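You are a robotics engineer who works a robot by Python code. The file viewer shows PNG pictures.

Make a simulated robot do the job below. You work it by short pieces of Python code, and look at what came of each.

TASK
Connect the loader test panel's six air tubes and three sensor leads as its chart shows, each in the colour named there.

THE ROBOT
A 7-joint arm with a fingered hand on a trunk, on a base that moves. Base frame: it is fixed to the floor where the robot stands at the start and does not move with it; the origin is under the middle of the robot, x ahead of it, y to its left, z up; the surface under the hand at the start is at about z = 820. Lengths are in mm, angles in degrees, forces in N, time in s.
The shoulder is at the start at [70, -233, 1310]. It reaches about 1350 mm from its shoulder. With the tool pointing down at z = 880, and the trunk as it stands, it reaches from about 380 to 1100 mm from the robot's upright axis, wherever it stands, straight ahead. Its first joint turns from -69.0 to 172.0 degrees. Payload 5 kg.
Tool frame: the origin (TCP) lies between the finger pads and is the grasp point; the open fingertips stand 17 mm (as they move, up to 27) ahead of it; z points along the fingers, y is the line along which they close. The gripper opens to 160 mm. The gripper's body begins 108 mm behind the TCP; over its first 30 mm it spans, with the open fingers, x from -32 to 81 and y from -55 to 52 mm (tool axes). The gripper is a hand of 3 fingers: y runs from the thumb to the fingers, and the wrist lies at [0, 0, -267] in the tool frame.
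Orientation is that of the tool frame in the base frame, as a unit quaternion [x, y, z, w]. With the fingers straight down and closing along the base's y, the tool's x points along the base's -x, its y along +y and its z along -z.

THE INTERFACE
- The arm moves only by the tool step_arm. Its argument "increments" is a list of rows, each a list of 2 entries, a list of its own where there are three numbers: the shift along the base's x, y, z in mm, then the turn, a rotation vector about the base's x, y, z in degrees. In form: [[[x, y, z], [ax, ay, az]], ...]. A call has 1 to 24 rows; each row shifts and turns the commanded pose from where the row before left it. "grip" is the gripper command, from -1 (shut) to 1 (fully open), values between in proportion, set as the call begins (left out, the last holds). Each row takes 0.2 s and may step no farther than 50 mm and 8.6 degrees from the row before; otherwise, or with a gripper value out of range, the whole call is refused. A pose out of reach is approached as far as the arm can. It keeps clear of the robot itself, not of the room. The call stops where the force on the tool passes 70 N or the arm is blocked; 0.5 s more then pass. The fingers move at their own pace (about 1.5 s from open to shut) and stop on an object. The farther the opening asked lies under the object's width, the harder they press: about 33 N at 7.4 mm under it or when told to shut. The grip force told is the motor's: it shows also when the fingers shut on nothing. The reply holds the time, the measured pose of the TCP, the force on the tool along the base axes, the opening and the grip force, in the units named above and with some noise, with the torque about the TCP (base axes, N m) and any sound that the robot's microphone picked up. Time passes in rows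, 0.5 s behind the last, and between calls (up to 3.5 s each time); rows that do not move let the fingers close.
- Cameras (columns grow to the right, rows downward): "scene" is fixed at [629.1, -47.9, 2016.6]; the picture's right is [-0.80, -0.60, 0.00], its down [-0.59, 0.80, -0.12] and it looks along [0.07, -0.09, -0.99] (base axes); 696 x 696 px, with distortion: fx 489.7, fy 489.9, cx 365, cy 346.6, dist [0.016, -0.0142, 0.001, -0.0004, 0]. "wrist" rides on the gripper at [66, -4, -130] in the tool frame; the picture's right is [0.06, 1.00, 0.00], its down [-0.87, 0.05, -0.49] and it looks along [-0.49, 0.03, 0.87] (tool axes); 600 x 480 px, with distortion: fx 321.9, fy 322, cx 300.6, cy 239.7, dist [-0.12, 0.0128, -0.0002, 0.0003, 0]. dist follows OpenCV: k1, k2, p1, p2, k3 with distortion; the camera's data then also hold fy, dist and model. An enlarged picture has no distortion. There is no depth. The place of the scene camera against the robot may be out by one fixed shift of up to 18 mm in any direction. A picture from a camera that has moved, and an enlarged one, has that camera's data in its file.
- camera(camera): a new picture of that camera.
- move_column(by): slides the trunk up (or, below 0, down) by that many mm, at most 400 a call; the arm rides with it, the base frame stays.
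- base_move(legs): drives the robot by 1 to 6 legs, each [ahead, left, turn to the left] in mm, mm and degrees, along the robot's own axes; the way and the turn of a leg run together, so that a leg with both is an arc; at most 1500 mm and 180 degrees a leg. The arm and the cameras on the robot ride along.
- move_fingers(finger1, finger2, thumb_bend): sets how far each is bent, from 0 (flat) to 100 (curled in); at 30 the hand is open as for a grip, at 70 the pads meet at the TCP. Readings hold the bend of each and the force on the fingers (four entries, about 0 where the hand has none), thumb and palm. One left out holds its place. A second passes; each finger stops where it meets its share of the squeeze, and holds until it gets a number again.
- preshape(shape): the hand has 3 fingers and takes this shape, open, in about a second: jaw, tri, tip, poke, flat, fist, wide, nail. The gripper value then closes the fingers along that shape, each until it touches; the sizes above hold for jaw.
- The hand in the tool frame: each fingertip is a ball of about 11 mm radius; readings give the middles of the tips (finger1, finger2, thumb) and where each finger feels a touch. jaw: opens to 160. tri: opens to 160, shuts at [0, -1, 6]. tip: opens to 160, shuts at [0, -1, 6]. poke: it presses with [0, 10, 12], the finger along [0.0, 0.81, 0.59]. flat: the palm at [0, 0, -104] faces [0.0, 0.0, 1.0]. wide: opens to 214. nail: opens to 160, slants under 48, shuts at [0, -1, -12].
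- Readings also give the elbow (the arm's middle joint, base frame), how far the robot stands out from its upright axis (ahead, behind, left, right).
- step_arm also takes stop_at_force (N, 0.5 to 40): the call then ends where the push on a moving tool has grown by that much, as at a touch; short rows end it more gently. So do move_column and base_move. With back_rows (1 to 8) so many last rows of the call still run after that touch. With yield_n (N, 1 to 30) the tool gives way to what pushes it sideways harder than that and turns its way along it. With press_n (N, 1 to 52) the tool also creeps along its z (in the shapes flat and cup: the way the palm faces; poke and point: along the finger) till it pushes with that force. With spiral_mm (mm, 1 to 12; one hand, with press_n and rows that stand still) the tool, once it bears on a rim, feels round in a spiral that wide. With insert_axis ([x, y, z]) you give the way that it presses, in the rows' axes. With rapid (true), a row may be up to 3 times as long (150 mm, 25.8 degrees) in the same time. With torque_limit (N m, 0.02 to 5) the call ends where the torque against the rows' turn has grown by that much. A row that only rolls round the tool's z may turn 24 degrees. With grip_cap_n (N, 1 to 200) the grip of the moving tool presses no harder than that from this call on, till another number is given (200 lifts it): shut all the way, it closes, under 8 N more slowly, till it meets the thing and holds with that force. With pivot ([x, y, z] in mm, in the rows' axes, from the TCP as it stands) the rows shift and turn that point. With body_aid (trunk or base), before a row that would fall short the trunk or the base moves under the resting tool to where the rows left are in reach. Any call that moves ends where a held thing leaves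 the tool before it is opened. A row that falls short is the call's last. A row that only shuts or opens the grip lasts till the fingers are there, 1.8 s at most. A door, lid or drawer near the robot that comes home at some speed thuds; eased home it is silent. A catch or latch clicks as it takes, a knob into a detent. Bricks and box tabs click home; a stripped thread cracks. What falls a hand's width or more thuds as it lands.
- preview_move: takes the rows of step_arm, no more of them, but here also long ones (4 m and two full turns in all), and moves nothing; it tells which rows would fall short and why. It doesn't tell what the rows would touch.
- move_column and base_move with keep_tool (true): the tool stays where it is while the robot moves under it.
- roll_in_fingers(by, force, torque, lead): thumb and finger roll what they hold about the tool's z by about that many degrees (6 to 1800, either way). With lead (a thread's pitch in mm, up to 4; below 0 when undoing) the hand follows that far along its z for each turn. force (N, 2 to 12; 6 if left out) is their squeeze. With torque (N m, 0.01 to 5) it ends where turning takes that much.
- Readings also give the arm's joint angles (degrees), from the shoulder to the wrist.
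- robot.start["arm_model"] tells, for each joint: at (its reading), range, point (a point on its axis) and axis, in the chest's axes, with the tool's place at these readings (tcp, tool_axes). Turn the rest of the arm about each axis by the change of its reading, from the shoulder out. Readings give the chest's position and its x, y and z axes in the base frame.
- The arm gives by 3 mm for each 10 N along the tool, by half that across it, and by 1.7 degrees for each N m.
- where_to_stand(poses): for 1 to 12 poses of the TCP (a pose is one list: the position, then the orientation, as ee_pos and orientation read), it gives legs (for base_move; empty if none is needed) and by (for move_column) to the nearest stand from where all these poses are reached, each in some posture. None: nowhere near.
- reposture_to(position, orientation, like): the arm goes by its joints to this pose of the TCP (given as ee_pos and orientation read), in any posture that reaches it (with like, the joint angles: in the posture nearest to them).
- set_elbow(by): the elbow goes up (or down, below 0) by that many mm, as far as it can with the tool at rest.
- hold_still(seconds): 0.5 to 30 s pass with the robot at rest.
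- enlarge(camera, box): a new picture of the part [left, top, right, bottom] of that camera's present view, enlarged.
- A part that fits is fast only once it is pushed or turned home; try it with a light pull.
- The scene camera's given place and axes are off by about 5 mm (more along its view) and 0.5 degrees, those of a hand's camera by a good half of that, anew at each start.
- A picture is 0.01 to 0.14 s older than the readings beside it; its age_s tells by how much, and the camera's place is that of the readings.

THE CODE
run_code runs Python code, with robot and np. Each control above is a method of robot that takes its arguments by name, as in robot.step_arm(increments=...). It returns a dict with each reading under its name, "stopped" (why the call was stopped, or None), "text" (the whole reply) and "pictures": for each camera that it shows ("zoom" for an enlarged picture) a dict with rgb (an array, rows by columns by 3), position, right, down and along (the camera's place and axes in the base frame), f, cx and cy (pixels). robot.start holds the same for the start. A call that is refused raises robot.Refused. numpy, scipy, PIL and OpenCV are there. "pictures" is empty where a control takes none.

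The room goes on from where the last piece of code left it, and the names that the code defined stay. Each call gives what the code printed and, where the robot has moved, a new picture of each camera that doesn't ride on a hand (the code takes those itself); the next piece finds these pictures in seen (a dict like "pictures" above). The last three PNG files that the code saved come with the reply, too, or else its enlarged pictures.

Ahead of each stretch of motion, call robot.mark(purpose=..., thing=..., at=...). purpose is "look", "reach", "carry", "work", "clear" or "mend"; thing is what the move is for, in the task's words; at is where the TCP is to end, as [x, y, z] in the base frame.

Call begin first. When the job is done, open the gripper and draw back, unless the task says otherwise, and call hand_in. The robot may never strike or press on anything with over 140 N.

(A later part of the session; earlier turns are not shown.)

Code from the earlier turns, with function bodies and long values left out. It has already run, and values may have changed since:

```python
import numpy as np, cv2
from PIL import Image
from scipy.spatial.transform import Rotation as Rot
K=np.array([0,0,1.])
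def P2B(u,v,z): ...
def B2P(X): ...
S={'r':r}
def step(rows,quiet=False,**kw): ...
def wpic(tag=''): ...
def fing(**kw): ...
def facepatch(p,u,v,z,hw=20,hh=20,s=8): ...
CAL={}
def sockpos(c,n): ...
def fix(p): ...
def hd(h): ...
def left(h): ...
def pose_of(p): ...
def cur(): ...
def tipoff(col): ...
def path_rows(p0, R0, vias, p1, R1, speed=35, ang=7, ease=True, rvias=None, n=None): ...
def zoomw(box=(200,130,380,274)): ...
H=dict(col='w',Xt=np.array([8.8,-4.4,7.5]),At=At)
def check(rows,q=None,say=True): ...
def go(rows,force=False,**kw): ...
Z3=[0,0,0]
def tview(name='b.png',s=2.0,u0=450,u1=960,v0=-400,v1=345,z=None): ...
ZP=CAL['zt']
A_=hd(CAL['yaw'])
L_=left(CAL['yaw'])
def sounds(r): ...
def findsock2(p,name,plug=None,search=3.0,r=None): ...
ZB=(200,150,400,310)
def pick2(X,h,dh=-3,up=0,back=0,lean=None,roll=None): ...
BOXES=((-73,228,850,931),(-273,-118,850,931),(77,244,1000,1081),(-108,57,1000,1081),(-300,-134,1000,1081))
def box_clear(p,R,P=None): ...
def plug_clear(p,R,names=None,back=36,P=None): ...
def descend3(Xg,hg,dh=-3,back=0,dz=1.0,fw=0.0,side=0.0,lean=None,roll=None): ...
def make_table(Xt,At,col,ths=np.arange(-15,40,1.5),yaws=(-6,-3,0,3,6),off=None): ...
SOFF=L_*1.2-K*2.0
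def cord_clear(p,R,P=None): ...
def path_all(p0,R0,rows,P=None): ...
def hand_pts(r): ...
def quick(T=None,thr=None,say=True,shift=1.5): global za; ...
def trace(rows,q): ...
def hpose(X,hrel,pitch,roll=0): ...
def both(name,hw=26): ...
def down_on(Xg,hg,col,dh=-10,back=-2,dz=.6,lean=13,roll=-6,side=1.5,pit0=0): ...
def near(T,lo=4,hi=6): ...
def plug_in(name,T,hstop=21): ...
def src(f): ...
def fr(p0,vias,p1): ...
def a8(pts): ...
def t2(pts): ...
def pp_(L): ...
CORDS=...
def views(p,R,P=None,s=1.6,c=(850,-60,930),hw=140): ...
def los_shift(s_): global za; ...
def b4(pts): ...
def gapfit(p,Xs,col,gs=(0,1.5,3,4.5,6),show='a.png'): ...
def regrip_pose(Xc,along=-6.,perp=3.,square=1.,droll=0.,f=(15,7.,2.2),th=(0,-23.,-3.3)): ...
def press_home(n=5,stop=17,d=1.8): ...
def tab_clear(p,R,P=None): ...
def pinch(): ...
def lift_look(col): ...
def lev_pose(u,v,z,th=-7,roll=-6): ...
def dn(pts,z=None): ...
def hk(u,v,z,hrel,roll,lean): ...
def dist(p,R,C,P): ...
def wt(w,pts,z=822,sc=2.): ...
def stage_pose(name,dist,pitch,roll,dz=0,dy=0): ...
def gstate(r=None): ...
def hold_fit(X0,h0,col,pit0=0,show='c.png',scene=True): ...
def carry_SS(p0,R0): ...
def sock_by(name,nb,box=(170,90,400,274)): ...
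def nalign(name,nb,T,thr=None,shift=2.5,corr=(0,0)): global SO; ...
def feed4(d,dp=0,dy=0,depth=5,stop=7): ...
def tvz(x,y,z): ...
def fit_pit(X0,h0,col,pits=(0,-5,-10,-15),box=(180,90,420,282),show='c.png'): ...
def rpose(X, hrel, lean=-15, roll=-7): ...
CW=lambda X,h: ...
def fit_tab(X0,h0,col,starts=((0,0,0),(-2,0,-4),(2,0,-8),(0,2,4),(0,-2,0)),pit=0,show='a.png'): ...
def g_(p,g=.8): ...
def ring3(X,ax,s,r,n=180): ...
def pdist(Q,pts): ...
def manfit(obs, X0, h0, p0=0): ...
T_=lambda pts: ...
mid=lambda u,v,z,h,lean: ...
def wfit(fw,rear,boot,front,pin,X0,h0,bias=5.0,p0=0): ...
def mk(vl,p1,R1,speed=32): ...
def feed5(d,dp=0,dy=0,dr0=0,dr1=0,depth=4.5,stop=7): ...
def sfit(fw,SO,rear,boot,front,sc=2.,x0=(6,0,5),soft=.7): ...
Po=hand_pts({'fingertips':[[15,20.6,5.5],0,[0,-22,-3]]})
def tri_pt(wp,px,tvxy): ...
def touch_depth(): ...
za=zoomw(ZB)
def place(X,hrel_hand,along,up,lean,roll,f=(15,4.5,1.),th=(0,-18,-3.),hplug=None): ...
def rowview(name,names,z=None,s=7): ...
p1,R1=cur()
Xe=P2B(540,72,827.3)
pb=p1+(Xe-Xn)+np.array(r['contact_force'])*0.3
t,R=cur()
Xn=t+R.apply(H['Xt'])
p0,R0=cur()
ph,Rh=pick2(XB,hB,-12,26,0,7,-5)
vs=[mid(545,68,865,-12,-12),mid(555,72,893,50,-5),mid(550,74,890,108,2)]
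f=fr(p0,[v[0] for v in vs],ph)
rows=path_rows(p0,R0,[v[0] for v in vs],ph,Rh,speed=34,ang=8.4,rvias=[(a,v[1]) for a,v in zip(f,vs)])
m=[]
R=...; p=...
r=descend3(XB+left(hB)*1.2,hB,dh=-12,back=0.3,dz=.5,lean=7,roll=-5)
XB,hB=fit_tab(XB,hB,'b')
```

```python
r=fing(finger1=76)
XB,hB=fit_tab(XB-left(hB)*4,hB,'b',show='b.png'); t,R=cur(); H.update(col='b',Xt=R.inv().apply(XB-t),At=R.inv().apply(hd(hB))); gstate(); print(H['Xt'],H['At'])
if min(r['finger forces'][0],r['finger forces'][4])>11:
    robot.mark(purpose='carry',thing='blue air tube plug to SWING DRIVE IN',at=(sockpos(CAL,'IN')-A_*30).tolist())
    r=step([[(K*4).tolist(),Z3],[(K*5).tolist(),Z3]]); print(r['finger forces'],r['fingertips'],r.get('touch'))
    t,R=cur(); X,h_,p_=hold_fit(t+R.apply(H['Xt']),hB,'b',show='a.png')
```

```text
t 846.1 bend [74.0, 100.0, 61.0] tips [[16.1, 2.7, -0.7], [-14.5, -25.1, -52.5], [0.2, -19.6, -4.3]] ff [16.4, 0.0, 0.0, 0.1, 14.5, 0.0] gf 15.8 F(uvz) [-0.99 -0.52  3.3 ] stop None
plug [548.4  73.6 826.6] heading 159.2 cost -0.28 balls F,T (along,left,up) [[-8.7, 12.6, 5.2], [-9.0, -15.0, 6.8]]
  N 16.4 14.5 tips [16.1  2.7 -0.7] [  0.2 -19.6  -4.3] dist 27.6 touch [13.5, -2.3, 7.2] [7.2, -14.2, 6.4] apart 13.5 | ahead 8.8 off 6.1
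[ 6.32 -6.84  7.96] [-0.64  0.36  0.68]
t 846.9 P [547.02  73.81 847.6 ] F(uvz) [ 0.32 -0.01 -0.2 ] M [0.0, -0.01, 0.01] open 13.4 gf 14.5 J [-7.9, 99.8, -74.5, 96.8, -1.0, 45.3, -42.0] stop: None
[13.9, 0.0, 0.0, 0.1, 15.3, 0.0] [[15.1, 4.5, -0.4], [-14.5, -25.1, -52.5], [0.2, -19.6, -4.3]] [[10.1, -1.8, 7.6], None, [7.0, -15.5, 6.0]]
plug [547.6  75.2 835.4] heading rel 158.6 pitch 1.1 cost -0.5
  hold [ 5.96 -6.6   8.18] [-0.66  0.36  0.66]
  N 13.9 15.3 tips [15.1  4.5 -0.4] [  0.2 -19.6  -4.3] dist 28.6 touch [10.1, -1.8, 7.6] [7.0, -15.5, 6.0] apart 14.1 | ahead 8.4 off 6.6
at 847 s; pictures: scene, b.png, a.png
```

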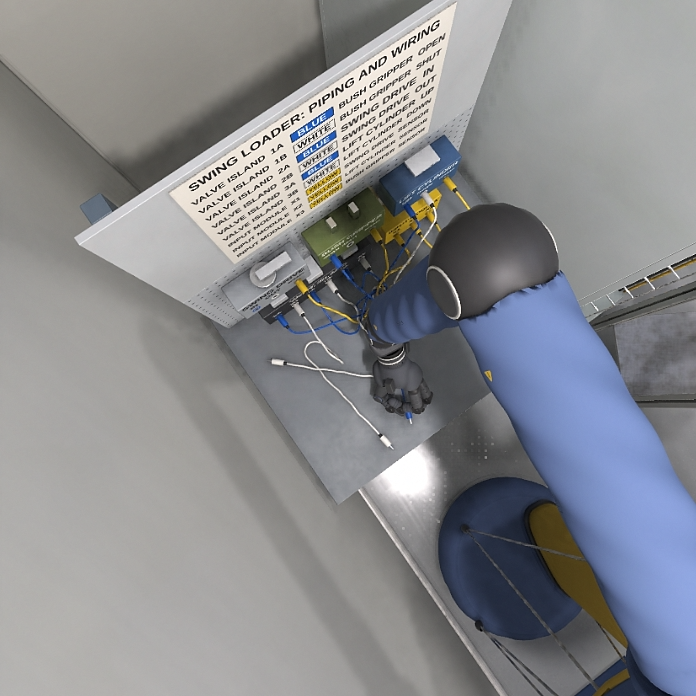

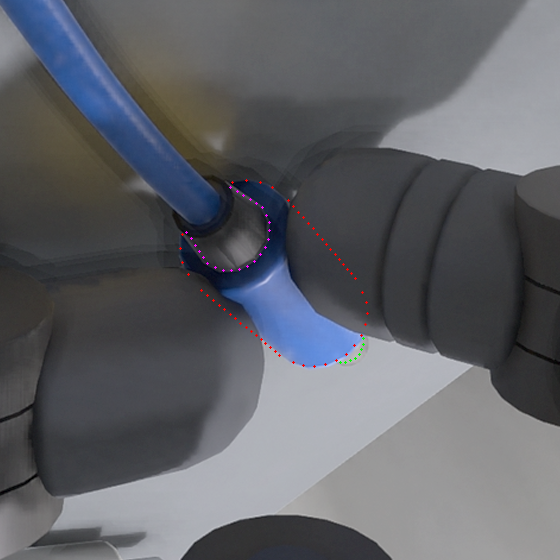

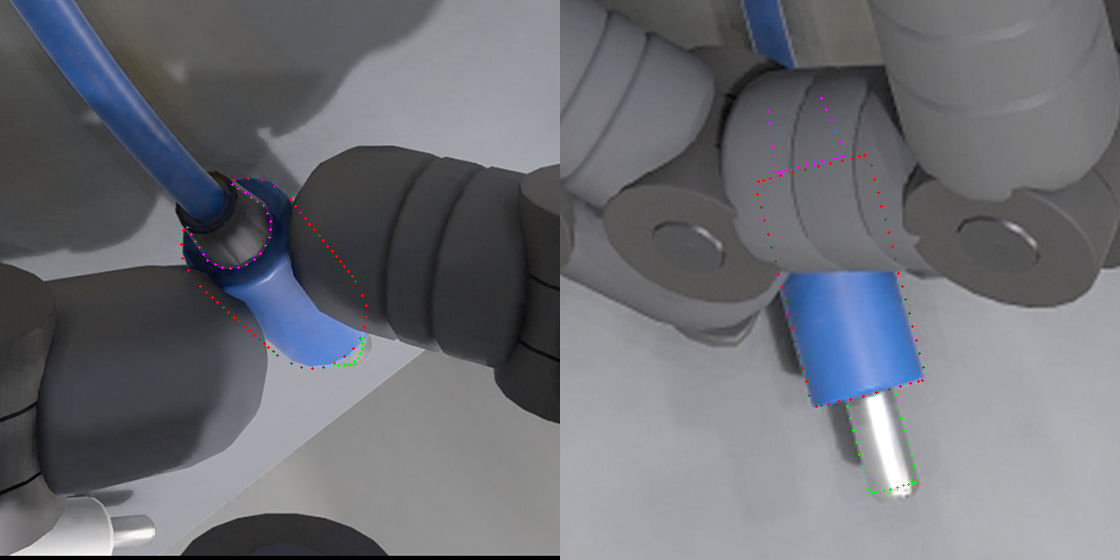

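```python
TB=make_table(H['Xt'],H['At'],'b',ths=np.arange(-15,40,1.5),off=4); Pc=hand_pts(S['r'])
CORDS['SS']=T_([(476,70,1024),(490,135,1016),(535,205,985),(570,280,940),(597,328,903)])
p0,R0=cur(); p1,R1=stage_pose('IN',9,0,16,dy=3)
rows=mk([(588,108,885,131,0,0),(662,163,945,88,0,3),(748,199,995,45,0,10),(820,214,1021,13,0,16)],p1,R1)
print(len(rows)); check(rows); trace(rows,None); path_all(p0,R0,rows,Pc)
```

```text
21
sim: rows 21 margin 29 clear 131 ok True end [ 26. 113. -89. 111.   8. -33. 105.] elbow [ 605. -125. 1668.]
     [ -6. 101. -77.  97.   4.  45. -36.] 46 137 [ 648.  -34. 1567.]
     [  1. 104. -89.  99.  23.  41.  -6.] 43 132 [ 640.  -51. 1603.]
     [  8. 107. -97. 103.  35.  30.  17.] 40 144 [ 631.  -72. 1627.]
     [  14.  110. -101.  107.   39.   16.   36.] 37 168 [ 620.  -91. 1652.]
     [  18.  113. -101.  111.   38.    1.   55.] 33 185 [ 610. -108. 1671.]
     [ 21. 115. -98. 114.  31. -15.  74.] 30 188 [ 601. -122. 1683.]
     [ 25. 114. -92. 114.  17. -30.  96.] 30 173 [ 601. -128. 1678.]
     [ 26. 113. -89. 111.   8. -33. 105.] 33 144 [ 605. -125. 1668.]
0 [553.  80. 857.] box (99, None) wall 237 tab 17 {} {}
1 [564.  90. 872.] box (99, None) wall 239 tab 31 {} {}
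2 [576. 100. 886.] box (99, None) wall 238 tab 45 {} {}
3 [589. 110. 899.] box (99, None) wall 234 tab 58 {} {}
4 [602. 120. 911.] box (99, None) wall 229 tab 69 {} {}
5 [615. 132. 923.] box (99, None) wall 220 tab 81 {} {}
6 [629. 143. 934.] box (99, None) wall 211 tab 91 {} {}
7 [644. 154. 944.] box (99, None) wall 203 tab 102 {} {}
8 [659. 162. 955.] box (99, None) wall 193 tab 112 {} {}
9 [674. 169. 965.] box (99, None) wall 184 tab 121 {} {}
10 [690. 176. 975.] box (99, None) wall 174 tab 130 {} {}
11 [706. 183. 985.] box (99, None) wall 164 tab 139 {} {}
12 [723. 189. 994.] box (99, None) wall 156 tab 148 {} {}
13 [ 740.  195. 1002.] box (99, None) wall 147 tab 156 {} {}
14 [ 756.  201. 1010.] box (99, None) wall 139 tab 163 {} {}
15 [ 774.  205. 1018.] box (99, None) wall 131 tab 170 {} {}
16 [ 792.  208. 1026.] box (99, None) wall 124 tab 178 {} {}
17 [ 810.  210. 1031.] box (94.4, 'thtip') wall 119 tab 182 {} {}
18 [ 833.  213. 1033.] box (72.5, 'f2m') wall 114 tab 184 {} {}
19 [ 864.  214. 1034.] box (43.5, 'f2m') wall 111 tab 184 {} {}
20 [ 876.  214. 1034.] box (32.3, 'f1d') wall 111 tab 184 {} {}
at 847 s; pictures: none, as the robot has not moved
```

```python
r=go(rows[:17]); print(r['finger forces'],sounds(r))
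t,R,X,ax=quick(TB,(-10,35),shift=2.5); gstate(); th1=TB['last'][0][0]
if min(r['finger forces'][0],r['finger forces'][4])>8 and th1<16:
    p0,R0=cur(); p1,R1=stage_pose('IN',8,min(th1*.3,3),16,dy=3); va,Ra=hpose(P2B(838,216,1022),8,min(th1*.5,5),16); f=fr(p0,[va],p1)
    rows2=path_rows(p0,R0,[va],p1,R1,speed=18,ang=6,rvias=[(f[0],Ra)]); r=go(rows2,stop_at_force=3.2); print(r['finger forces'],sounds(r))
    t,R,X,ax=quick(TB,near(TB,8,14),shift=2.5); gstate(); print(B2P(X),box_clear(t,R,Pc))
SO=sockpos(CAL,'IN')+SOFF; S['al']=(za,X,ax,SO,'IN'); zs=both('IN')
w=wpic(); Image.fromarray(g_(w)).resize((1000,800)).save('c.png'); tview('b.png')
```

```text
sim: rows 17 margin 29 clear 131 ok True end [ 23. 115. -97. 115.  28. -20.  81.] elbow [ 599. -126. 1685.]
t 851.3 P [ 791.73  206.22 1028.6 ] F(uvz) [0.32 0.31 0.4 ] M [0.0, -0.01, -0.01] open 12.3 gf 15.8 J [23.5, 115.1, -97.7, 115.3, 28.4, -20.3, 80.2] stop: None
[14.6, 0.0, 0.0, 0.0, 17.4, 0.1] []
quick: Xt [ 5.13 -5.92  7.14] th [13.5  3. ] cost -0.3 yaw,pitch [21.2 13.8]
  N 14.6 17.4 tips [14.3  2.3 -2.4] [  0.2 -19.6  -4.3] dist 26.1 touch [11.6, -2.7, 4.0] [6.9, -13.1, 4.8] apart 11.4 | ahead 7.7 off 7.9
sim: rows 6 margin 29 clear 122 ok True end [ 25. 115. -86. 107.   4. -17. 109.] elbow [ 600. -126. 1685.]
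t 855.7 P [ 876.49  213.76 1031.  ] F(uvz) [ 0.4  -0.61  0.  ] M [-0.01, -0.02, 0.0] open 11.3 gf 16.0 J [25.0, 115.2, -86.6, 107.4, 3.3, -16.8, 108.9] stop: None
[14.8, 0.1, 0.0, 0.0, 17.6, 0.0] []
quick: Xt [ 5.84 -7.39  7.16] th [21.22  6.  ] cost -0.32 yaw,pitch [ 1.5 10.9]
  N 14.8 17.6 tips [15.2  0.5  0.1] [ -0.1 -18.8  -2.8] dist 24.8 touch [11.2, -4.6, 7.2] [5.5, -15.9, 5.0] apart 12.8 | ahead 5.2 off 7.2
[ 872.71  216.96 1018.85] (19.0, 'f2m')
at 856 s; pictures: scene, a.png, c.png, b.png
```

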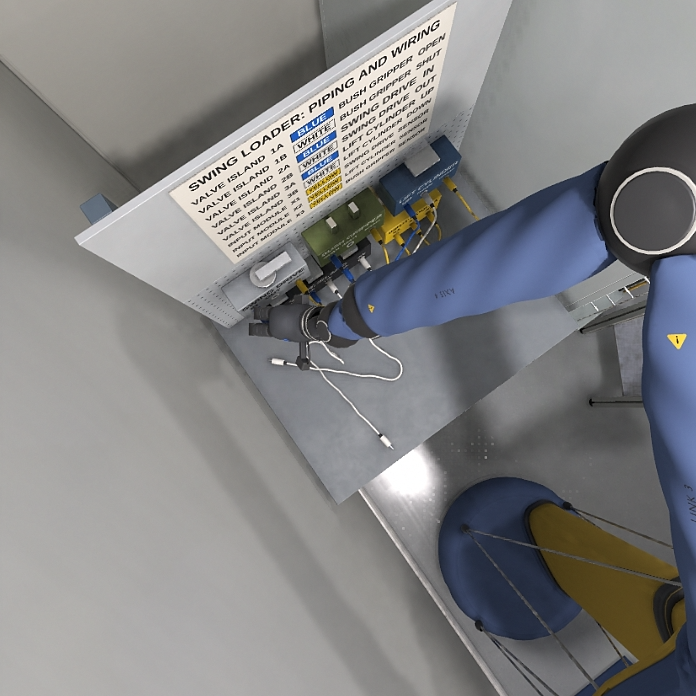

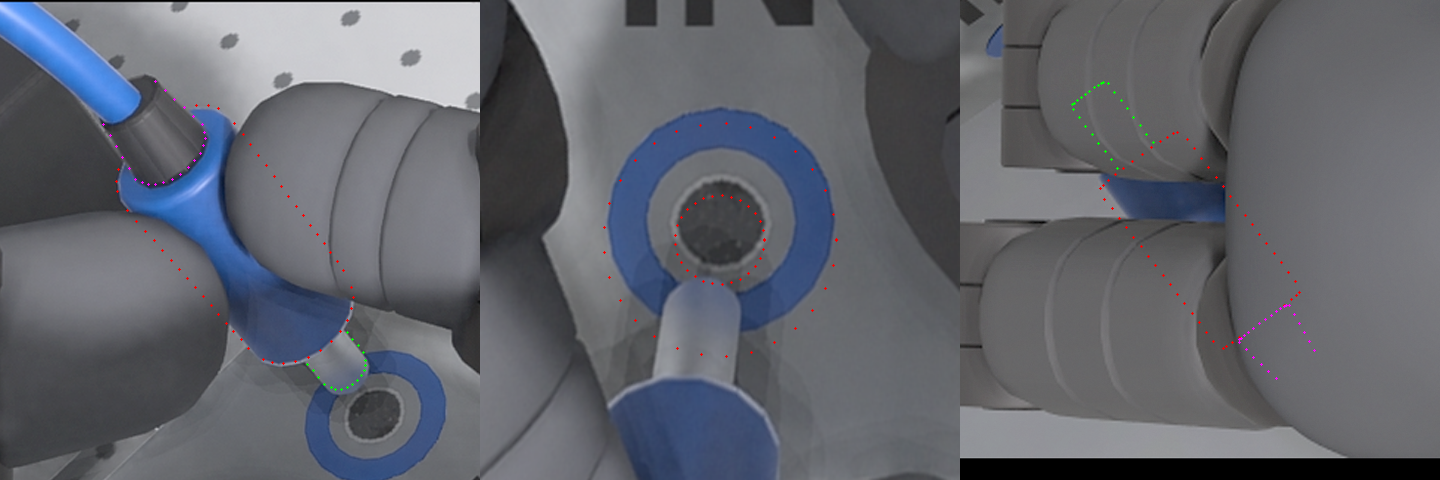

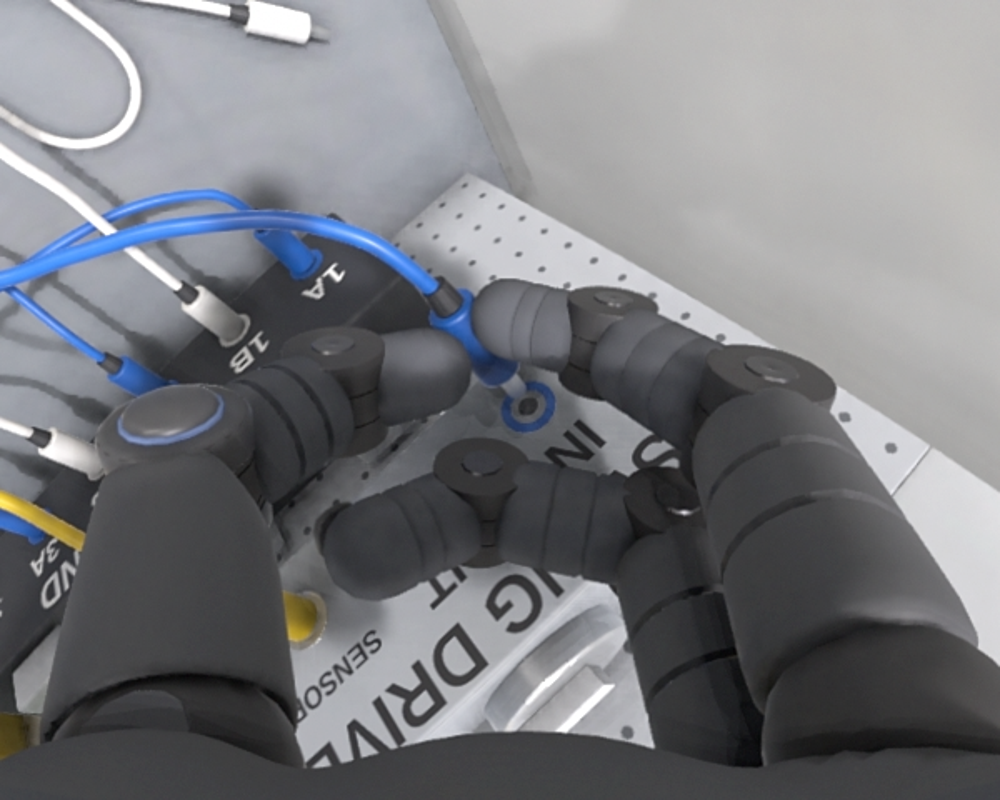

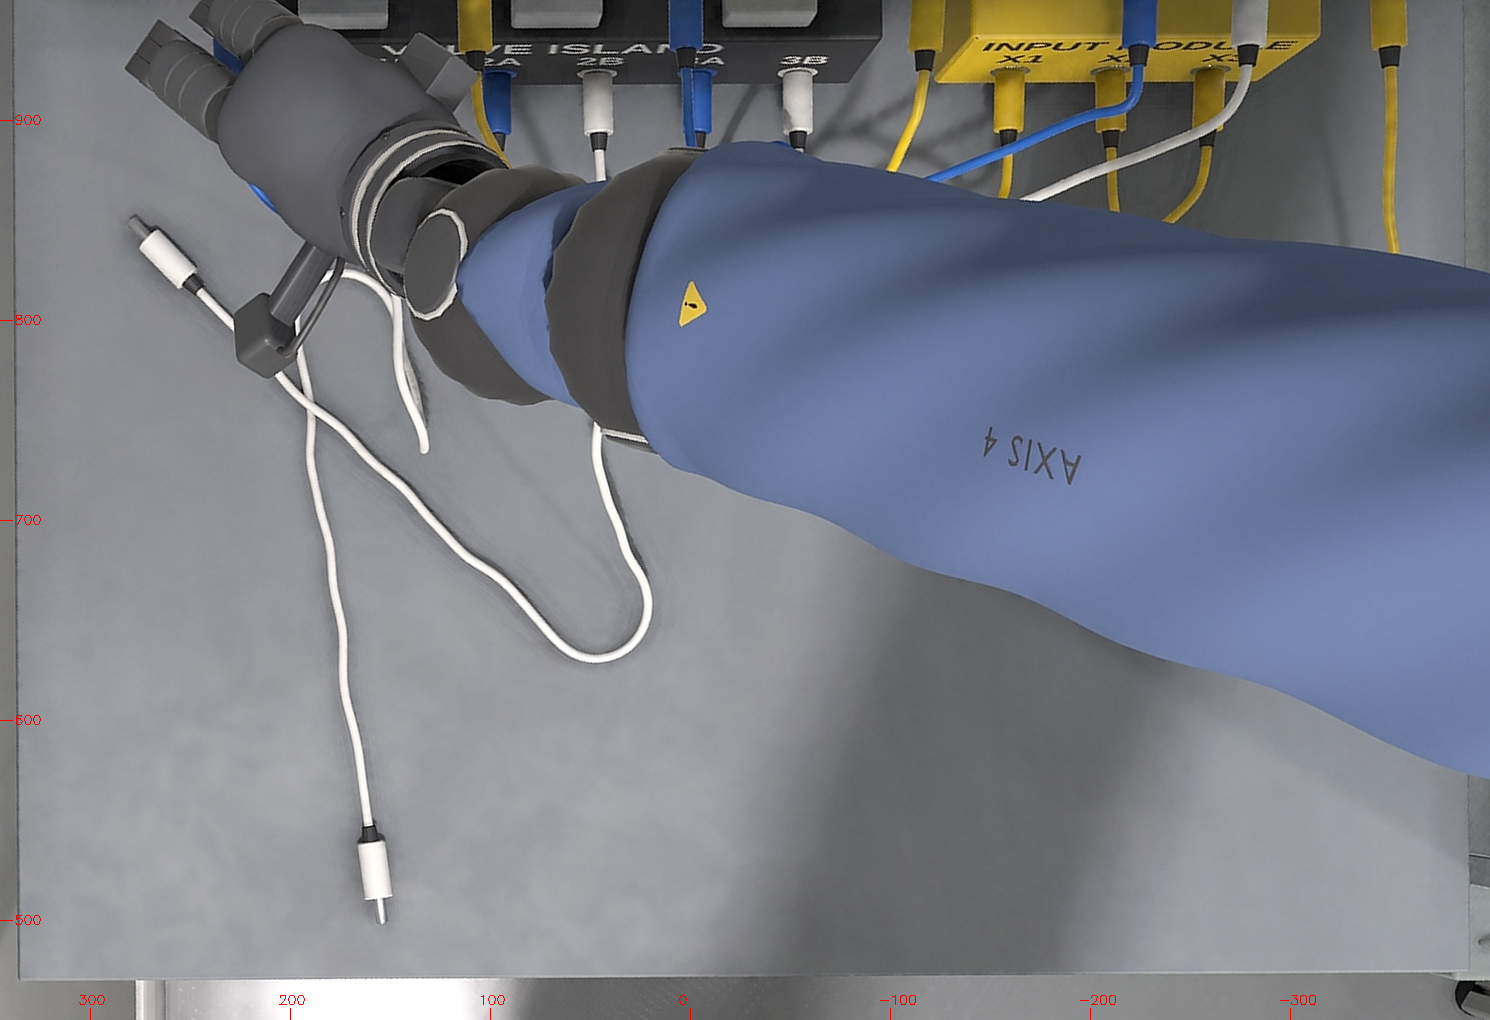

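```python
t,R,X,ax=quick(TB,near(TB,6,12),shift=2.5)
SO,sc,im=findsock2(za,'IN',(X,ax,'b'),3.75); Image.fromarray(im).save('b.png')
d=SO-(X+ax*26); print('SO',B2P(SO),B2P(sockpos(CAL,'IN')),sc,'d',d@A_,d@L_,d[2])
Image.fromarray(za['rgb']).save('a.png')
print(S['r']['text'])
```

```text
quick: Xt [ 5.84 -7.4   7.17] th [21.14  6.  ] cost -0.33 yaw,pitch [ 1.6 10.8]
SO [ 909.96  217.85 1023.26] [ 909.96  216.72 1023.82] 1.1042717001559352 d 11.725726705340184 -0.028939342026597738 -0.46181637310780843
clock: 855.7
ee_pos: [900.2, -59.7, 1031.0]
orientation: [0.407, 0.849, 0.253, 0.223]
contact_force: [0.2, -0.7, 0.0]
moment: [-0.01, -0.02, 0.0]
opening: 11.3
grip_force: 16.0
shape: fingers
bend: [75.0, 100.0, 62.0]
finger forces: [14.8, 0.1, 0.0, 0.0, 17.6, 0.0]
fingertips: [[15.2, 0.5, 0.1], [-14.5, -25.1, -52.5], [-0.1, -18.8, -2.8]]
touch: [[11.2, -4.6, 7.2], -, [5.5, -15.9, 5.0]]
joint angles: [25.0, 115.2, -86.6, 107.4, 3.3, -16.8, 108.9]
elbow: [531.1, -294.8, 1689.5]
joints allow a turn about the tool's z of: [70.0, -310.0]
trunk travel left (down, up): [-891.0, 49.0]
robot x, y, heading: [-137.3, 61.5, 63.1]
stands out: [403.0, 280.0, 280.0, 1005.0]
chest position: [-130.1, 59.5, 1502.5]
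chest axes: [[0.4545, 0.8908, -0.0008], [-0.8907, 0.4545, 0.0071], [0.0067, -0.0025, 1.0]]
stops so far: 1
at 856 s; pictures: b.png, a.png
```

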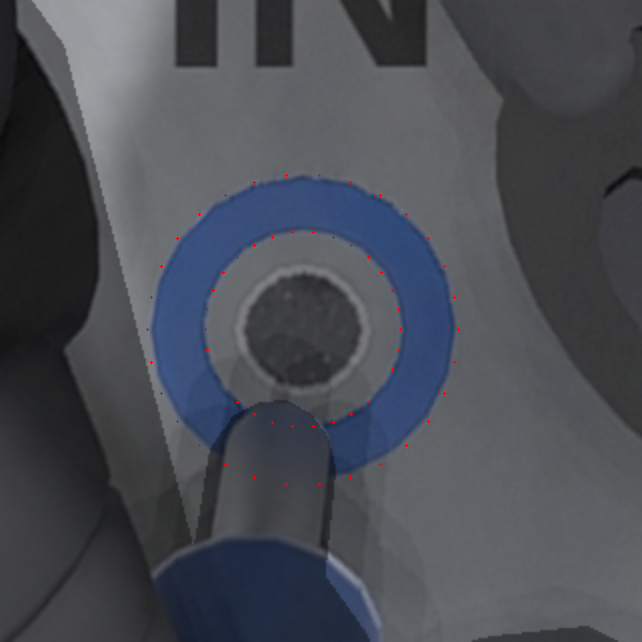

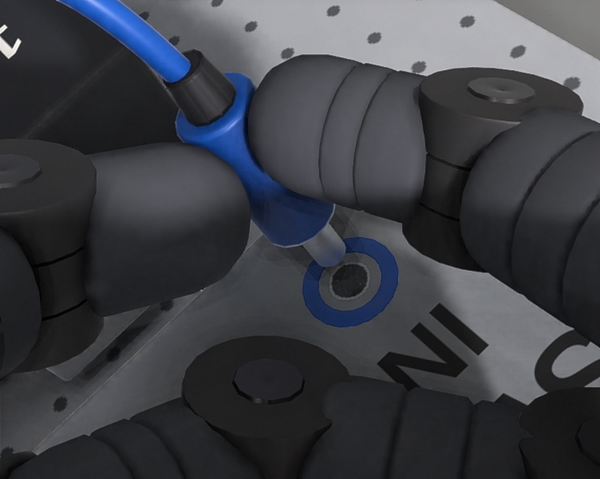

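```python
t0,R0=pose_of(za); tip=X+ax*tipoff('b'); Pc=hand_pts(S['r'])
print(BOXES)
for dp in (0,-3,-5,-7,-10):
  for dr in (-10,0,10):
    o=[]
    for depth in (5,8,12):
        Rr=Rot.from_rotvec(np.radians(-L_*dp+A_*dr-K*1.5)); tipn=SO+A_*depth
        pn=tipn+Rr.apply(t0-tip); o.append(box_clear(pn,Rr*R0,Pc))
    print(dp,dr,o,plug_clear(pn,Rr*R0,P=Pc))
```

```text
((-73, 228, 850, 931), (-273, -118, 850, 931), (77, 244, 1000, 1081), (-108, 57, 1000, 1081), (-300, -134, 1000, 1081))
0 -10 [(6.7, 'f2m'), (5.9, 'f2m'), (4.1, 'f1d')] {}
0 0 [(5.5, 'f2m'), (4.5, 'f2m'), (3.7, 'f2m')] {'SS': (23.6, 'thm')}
0 10 [(3.4, 'f2m'), (1.1, 'f2m'), (0.0, 'f2m')] {'SS': (23.1, 'thm')}
-3 -10 [(6.2, 'f2m'), (6.1, 'f2m'), (2.5, 'f1d')] {}
-3 0 [(4.7, 'f2m'), (4.0, 'f2m'), (2.2, 'f2mid')] {'SS': (24.3, 'thm')}
-3 10 [(1.3, 'f2m'), (0.1, 'f2m'), (0.1, 'f2m')] {'SS': (22.4, 'thm')}
-5 -10 [(6.2, 'f2m'), (4.6, 'f2mid'), (1.0, 'f2mid')] {}
-5 0 [(4.2, 'f2m'), (4.1, 'f2mid'), (0.7, 'f2mid')] {'SS': (24.9, 'thm')}
-5 10 [(0.5, 'f2m'), (0.2, 'f2m'), (0.2, 'f2mid')] {'SS': (22.0, 'thm')}
-7 -10 [(5.6, 'f2mid'), (2.8, 'f2mid'), (0.3, 'f1d')] {}
-7 0 [(4.2, 'f2m'), (2.5, 'f2mid'), (0.0, 'f1d')] {}
-7 10 [(0.3, 'f2m'), (0.3, 'f2m'), (0.0, 'f1d')] {'SS': (21.7, 'thm')}
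-10 -10 [(2.9, 'f2mid'), (1.5, 'f2mid'), (0.0, 'f1d')] {}
-10 0 [(2.6, 'f2mid'), (0.2, 'f2mid'), (0.0, 'f1d')] {}
-10 10 [(0.3, 'f2m'), (0.0, 'f2mid'), (0.0, 'f1d')] {'SS': (21.6, 'thm')}
        g=np.where(k<2,gs+(0.5*gl if col=='y' else 0),gl)
        c=-(T['w'][idx][:,None]*np.sign(g)*np.abs(g)**.6).sum(-1)/60
        return c+(0.004*(th[idx,1]/4)**2)[:,None]+(0.006*(((sh-s00)*mmpx/shift)**2).sum(1))[None]
at 856 s; pictures: none, as the robot has not moved
```

```python
SO=SO+K*0.15
d=SO-(X+ax*26)
robot.mark(purpose='work',thing='blue air tube plug into SWING DRIVE IN',at=(cur()[0]+A_*24).tolist())
dep,F,r=feed5(d,dp=-6,dy=-1.5,dr0=-8,dr1=0,depth=5.5,stop=7)
t,R,X,ax=quick(TB,near(TB,6,8),shift=2.5)
tip=X+ax*26; print('tip-SO',(tip-SO)@A_,(tip-SO)@L_,(tip-SO)[2],box_clear(t,R,Pc))
Image.fromarray(za['rgb']).save('a.png')
```

```text
t 857.8 P [ 892.33  215.71 1033.1 ] F(uvz) [-3.72  0.82  0.6 ] M [0.0, 0.05, 0.02] open 11.3 gf 16.6 J [23.0, 114.5, -77.4, 103.3, -13.9, -9.4, 113.2] stop: stopped in row 7: the force on the tool changed by as much as was asked; the commanded pose now lies on the row's line, as far along as the tool got
   fed [13.1 -0.3 -0.5] pin depth by hand 1.4 F 3.7 []
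quick: Xt [ 5.85 -8.04  7.13] th [22.51  6.  ] cost -0.3 yaw,pitch [0.7 5.7]
tip-SO 1.0391719225276943 -1.0141628688978588 0.09981181621049018 (6.0, 'f2m')
at 858 s; pictures: scene, a.png
```

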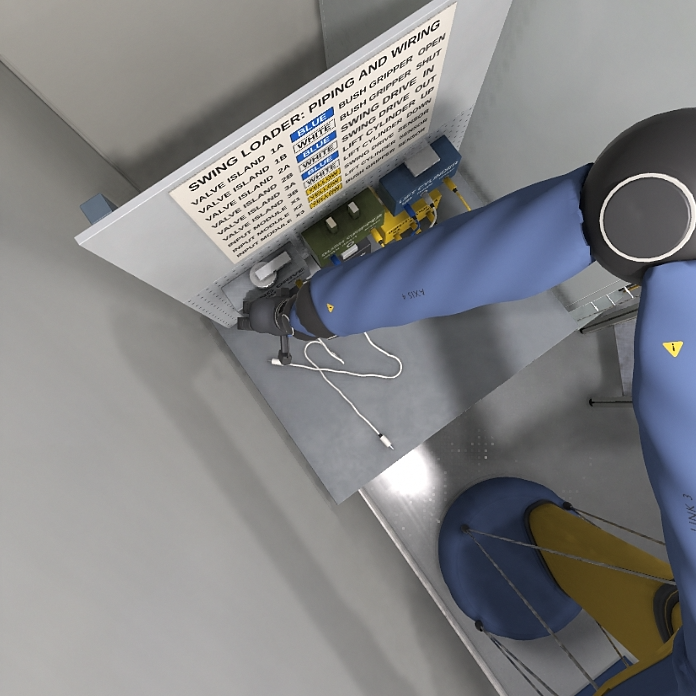

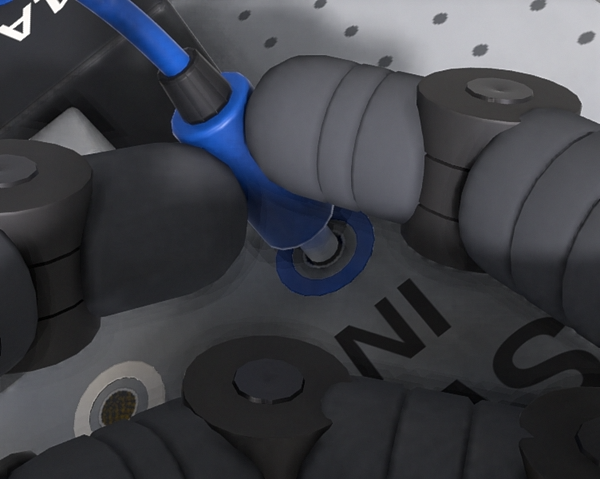

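```python
print(r['finger forces'],r['touch'] if 'touch' in r else None)
z2=zoomw((270,180,330,228)); Image.fromarray((255*(z2['rgb']/255.)**.7).astype(np.uint8)).save('a.png')
SO2,sc,im=findsock2(za,'IN',(X,ax,'b'),3.75); Image.fromarray(im).save('b.png'); print(B2P(SO2),B2P(SO),sc)
im=facepatch(fix(za),*B2P(SO),hw=14,hh=14,s=20); Image.fromarray((255*(im/255.)**.6).astype(np.uint8)).save('c.png')
```

```text
[15.8, 0.0, 0.0, 0.0, 17.6, 0.0] [[9.6, -5.0, 7.2], None, [5.4, -16.4, 7.0]]
[ 909.96  216.99 1022.56] [ 909.96  217.85 1023.41] 0.5155950564803502
at 858 s; pictures: a.png, b.png, c.png
```

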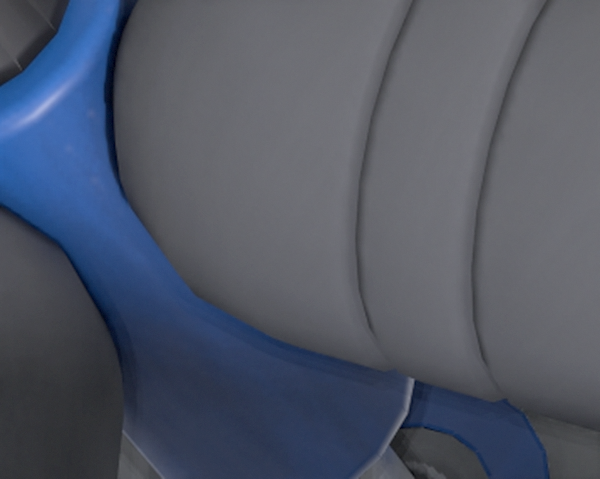

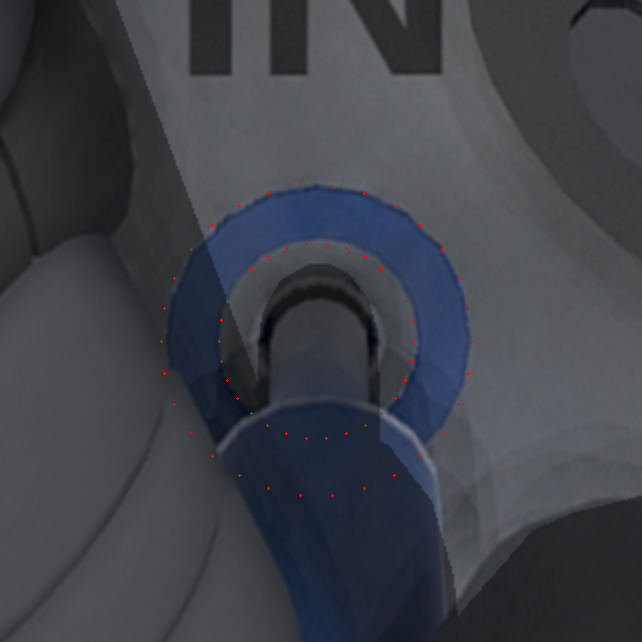

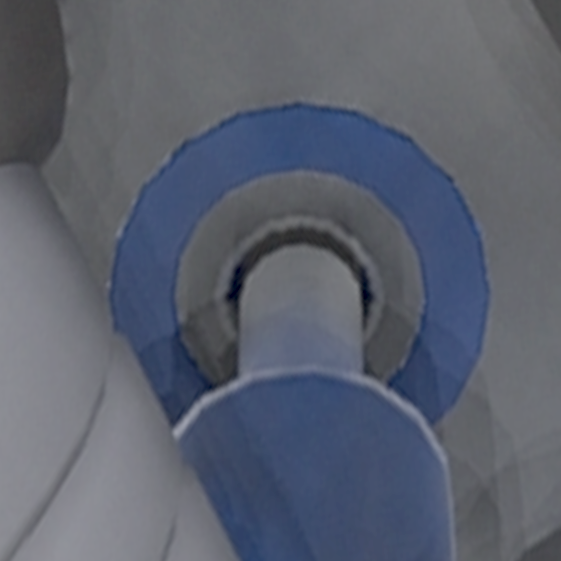

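```python
t0,R0=cur()
r=step([[(-A_*1.2+K*0.7).tolist(),Z3]]+[[(A_*1.6).tolist(),Z3]]*5,stop_at_force=7)
t,R,X,ax=quick(TB,near(TB,6,8),shift=2.5)
tip=X+ax*26; print('moved',B2P(t-t0).round(1),'tip-SO',(tip-SO)@A_,(tip-SO)@L_,(tip-SO)[2],box_clear(t,R,Pc),r['finger forces'],sounds(r))
Image.fromarray(za['rgb']).save('a.png')
im=facepatch(fix(za),*B2P(SO),hw=14,hh=14,s=20); Image.fromarray((255*(im/255.)**.6).astype(np.uint8)).save('c.png')
```

```text
t 859.3 P [ 892.72  215.83 1033.3 ] F(uvz) [-2.32 -0.63  1.1 ] M [-0.02, 0.02, 0.05] open 11.3 gf 16.1 J [23.1, 114.5, -77.4, 103.4, -13.9, -9.5, 113.2] stop: stopped in row 5: the force on the tool changed by as much as was asked; the commanded pose now lies on the row's line, as far along as the tool got
quick: Xt [ 5.85 -8.06  7.13] th [22.5  6. ] cost -0.32 yaw,pitch [0.7 5.7]
moved [0.3 0.2 0.2] tip-SO 1.3540521307467739 -0.8616683438927019 0.26394845832453484 (6.2, 'f2m') [15.2, 0.0, 0.0, 0.1, 17.5, 0.0] []
at 859 s; pictures: scene, a.png, c.png
```

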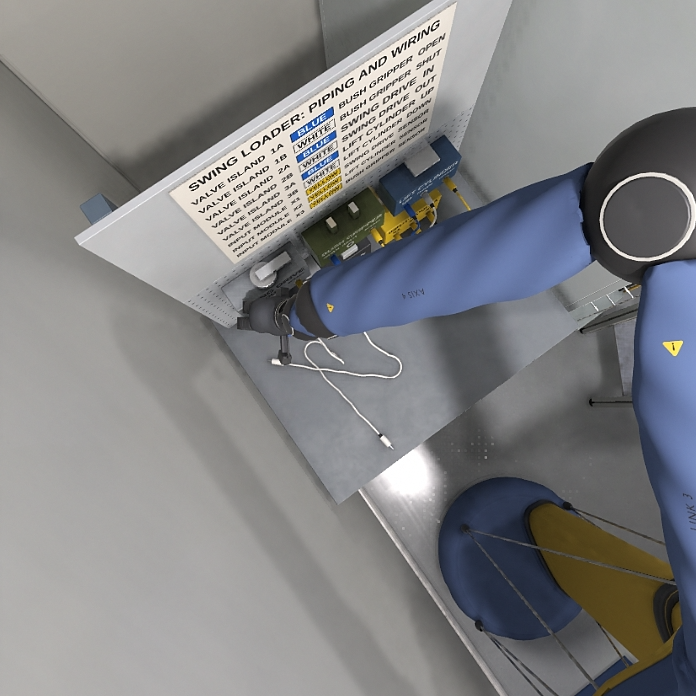

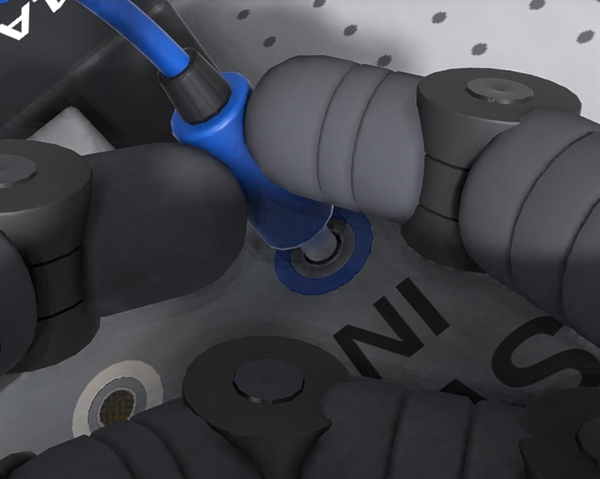

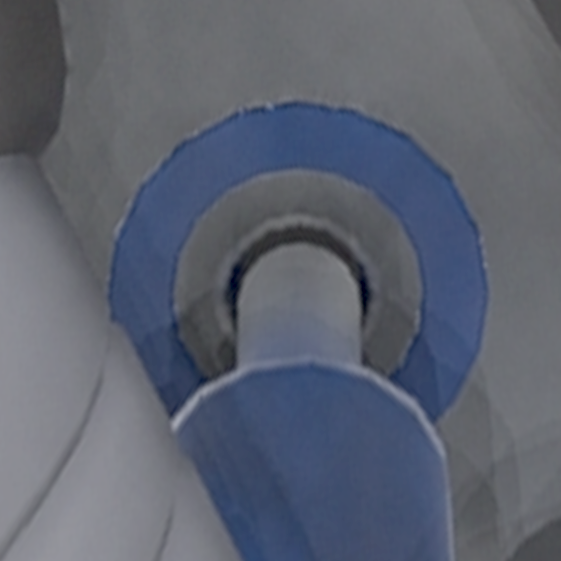

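```python
fw=fix(zoomw(ZB)); print(ZB)
im=cv2.resize((255*(fw['rgb']/255.)**.7).astype(np.uint8),None,fx=2,fy=2,interpolation=cv2.INTER_CUBIC)
Image.fromarray(im).save('a.png'); print(B2P(fw['position'])-B2P(SO))
```

```text
(200, 150, 400, 310)
[-125.68   -2.92  108.82]
at 859 s; pictures: a.png
```

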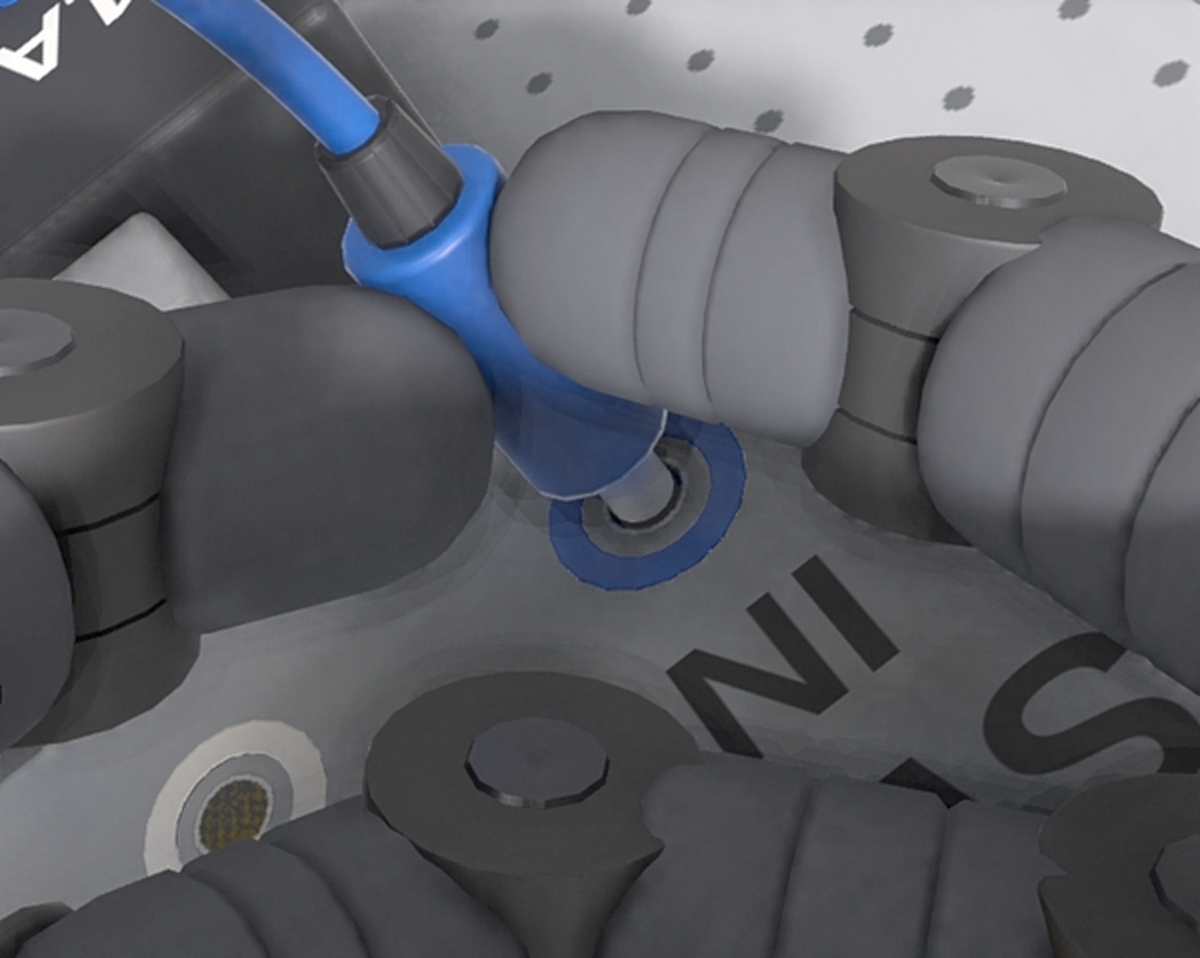

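```python
SO2,sc,im=findsock2(za,'IN',(X,ax,'b'),3.75); print(B2P(SO2),sc)
s,Xs,axs=sfit(fw,SO2,[(343,245),(350,272),(498,172),(475,146),(445,145)],(347,126),[(545,493),(575,497),(620,478),(650,450),(665,415)],x0=(9,0,5))
s,Xs,axs=sfit(fw,SO2,[(343,245),(350,272),(498,172),(475,146),(445,145)],(347,126),[(545,493),(575,497),(620,478),(650,450),(665,415)],x0=(9,0,5),soft=.2)
```

```text
[ 909.96  216.93 1022.67] 0.4893459286124149
gap,yaw,pitch,offs [ 8.   0.8  8.6  0.1 -0.8] rms 0.28
  balls F,T [[-6.7, 9.2, 11.6], [-7.5, -16.6, 6.2]]
gap,yaw,pitch,offs [ 8.7  0.8  8.1  0.  -0.1] rms 0.29
  balls F,T [[-6.3, 9.2, 10.9], [-7.0, -16.6, 5.4]]
at 859 s; pictures: none, as the robot has not moved
```

```python
t0,R0=cur(); piv=SO2-K*0.3
for dp,dr in ((-5,0),(-5,-5),(-6,-8)):
    Rr=Rot.from_rotvec(np.radians(-L_*dp+A_*dr)); print(dp,dr,[box_clear(piv+A_*dd+Rr.apply(t0-piv),Rr*R0,Pc) for dd in (0,2,4,6,8)])
rv=-L_*(-5.)+A_*(-4)-K*0.5
rows=[[Z3,(rv/2).tolist()]]*2+[[(A_*1.7).tolist(),Z3]]*4
r=step(rows,stop_at_force=11,pivot=(piv-t0).tolist())
t,R,X,ax=quick(TB,near(TB,6,8),shift=2.5)
tip=X+ax*26; print('moved',B2P(t+R.apply(R0.inv().apply(piv-t0))-piv).round(1),'tip-SO',(tip-SO2)@A_,(tip-SO2)@L_,(tip-SO2)[2],box_clear(t,R,Pc),r['finger forces'],sounds(r))
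fw=fix(za); Image.fromarray(cv2.resize((255*(fw['rgb']/255.)**.7).astype(np.uint8),None,fx=2,fy=2,interpolation=cv2.INTER_CUBIC)).save('a.png')
```

```text
-5 0 [(4.7, 'f2mid'), (2.8, 'f2mid'), (1.5, 'f2mid'), (1.2, 'f2mid'), (0.0, 'f1d')]
-5 -5 [(4.7, 'f2mid'), (2.9, 'f2mid'), (1.6, 'f2mid'), (1.1, 'f2mid'), (0.0, 'f2d')]
-6 -8 [(3.7, 'f2mid'), (2.0, 'f2mid'), (1.4, 'f2mid'), (0.1, 'f2mid'), (0.0, 'f2d')]
t 861.2 P [ 894.2   217.77 1036.7 ] F(uvz) [-3.77  1.33  2.2 ] M [-0.08, -0.15, 0.06] open 11.5 gf 14.5 J [21.8, 113.9, -72.6, 100.6, -22.4, -3.6, 114.2] stop: stopped in row 6: the force on the tool changed by as much as was asked; the commanded pose now lies on the row's line, as far along as the tool got
quick: Xt [ 6.57 -7.9   7.54] th [22.45  6.  ] cost -0.29 yaw,pitch [0.6 1.1]
moved [1.3 0.2 2.6] tip-SO 2.449424742889258 1.0196202315027132 3.021014231585923 (5.4, 'f2mid') [11.4, 3.5, 0.0, 0.0, 12.8, 0.0] []
at 861 s; pictures: scene, a.png
```

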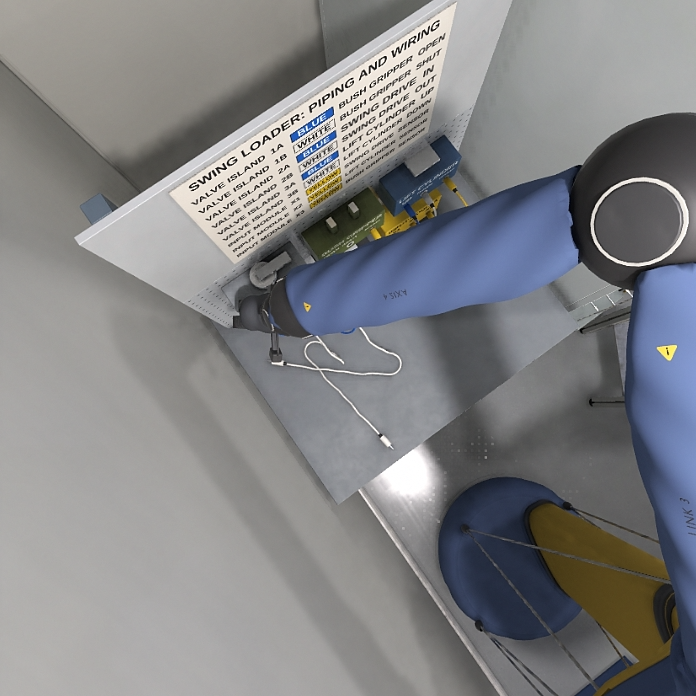

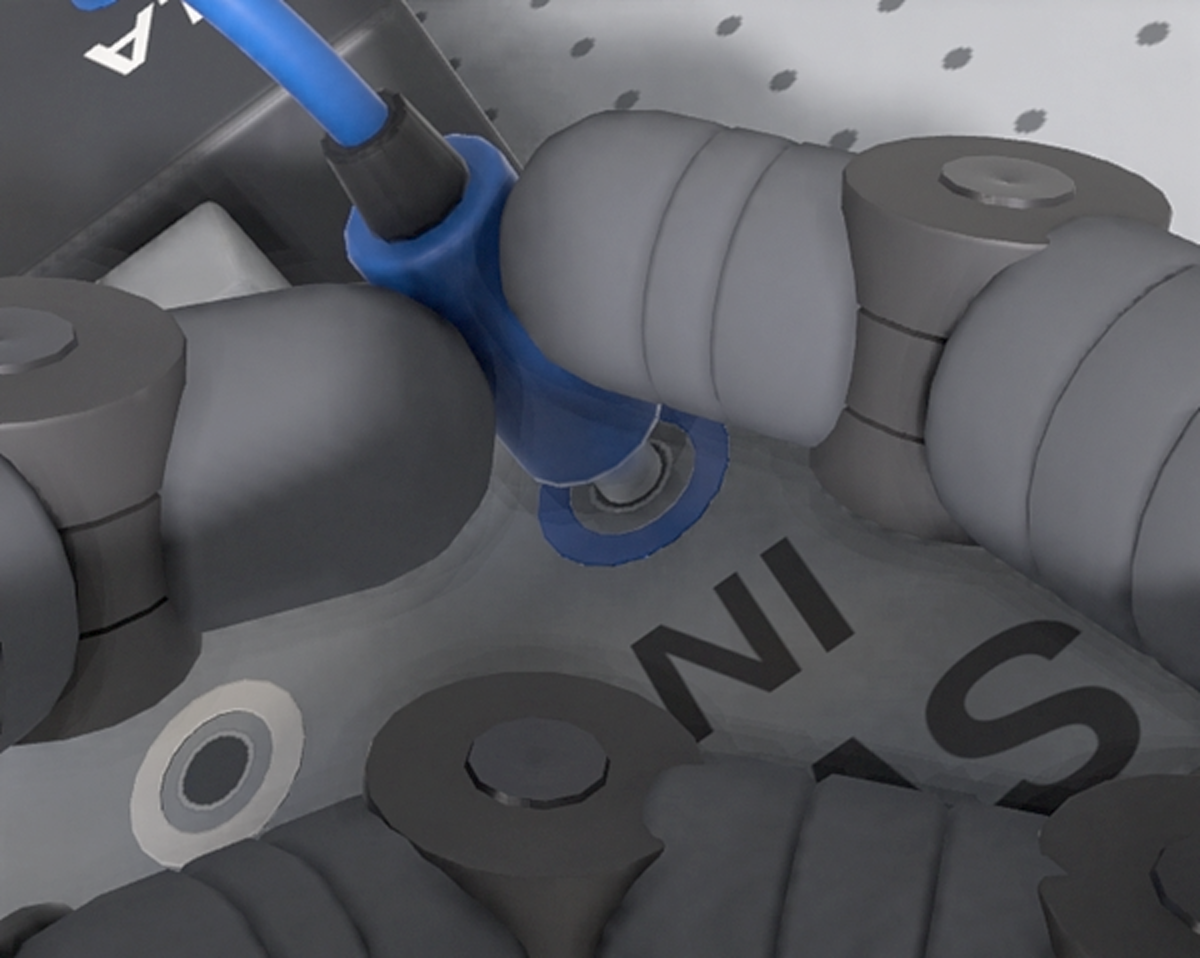

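```python
SO3,sc,im=findsock2(za,'IN',(X,ax,'b'),5); print(B2P(SO3),sc); Image.fromarray(im).save('b.png')
s,Xs,axs=sfit(fw,SO3,[(346,235),(354,265),(512,165),(485,137),(452,135)],(355,119),[(535,478),(565,484),(612,468),(645,438),(660,408)],x0=(7,0,5),soft=.4)
print(r['text'])
```

```text
[ 909.96  217.34 1023.47] 0.44388806316330626
gap,yaw,pitch,offs [ 8.3 -0.3 -1.4 -0.  -0.2] rms 0.36
  balls F,T [[-7.0, 9.8, 10.2], [-6.3, -16.7, 7.1]]
clock: 861.2
ee_pos: [918.3, -61.2, 1036.7]
orientation: [0.429, 0.88, 0.135, 0.154]
contact_force: [-3.2, 2.4, 2.2]
moment: [-0.08, -0.15, 0.06]
opening: 11.5
grip_force: 14.5
shape: fingers
bend: [75.0, 100.0, 62.0]
finger forces: [11.4, 3.5, 0.0, 0.0, 12.8, 0.0]
fingertips: [[15.2, 0.1, -0.3], [-15.8, -25.8, -53.3], [-0.3, -21.5, -3.0]]
touch: [[9.3, -4.2, 9.0], [-22.5, 23.5, -33.7], [7.0, -15.7, 7.9]]
joint angles: [21.8, 113.9, -72.6, 100.6, -22.4, -3.6, 114.2]
elbow: [540.5, -271.9, 1685.7]
joints allow a turn about the tool's z of: [60.0, -320.0]
trunk travel left (down, up): [-893.0, 47.0]
robot x, y, heading: [-137.3, 61.5, 63.1]
stands out: [423.0, 280.0, 280.0, 1029.0]
chest position: [-129.0, 59.7, 1501.9]
chest axes: [[0.4544, 0.8908, -0.001], [-0.8908, 0.4544, 0.0064], [0.0062, -0.0021, 1.0]]
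stops so far: 1
stopped in row 6: the force on the tool changed by as much as was asked; the commanded pose now lies on the row's line, as far along as the tool got
at 861 s; pictures: b.png
```

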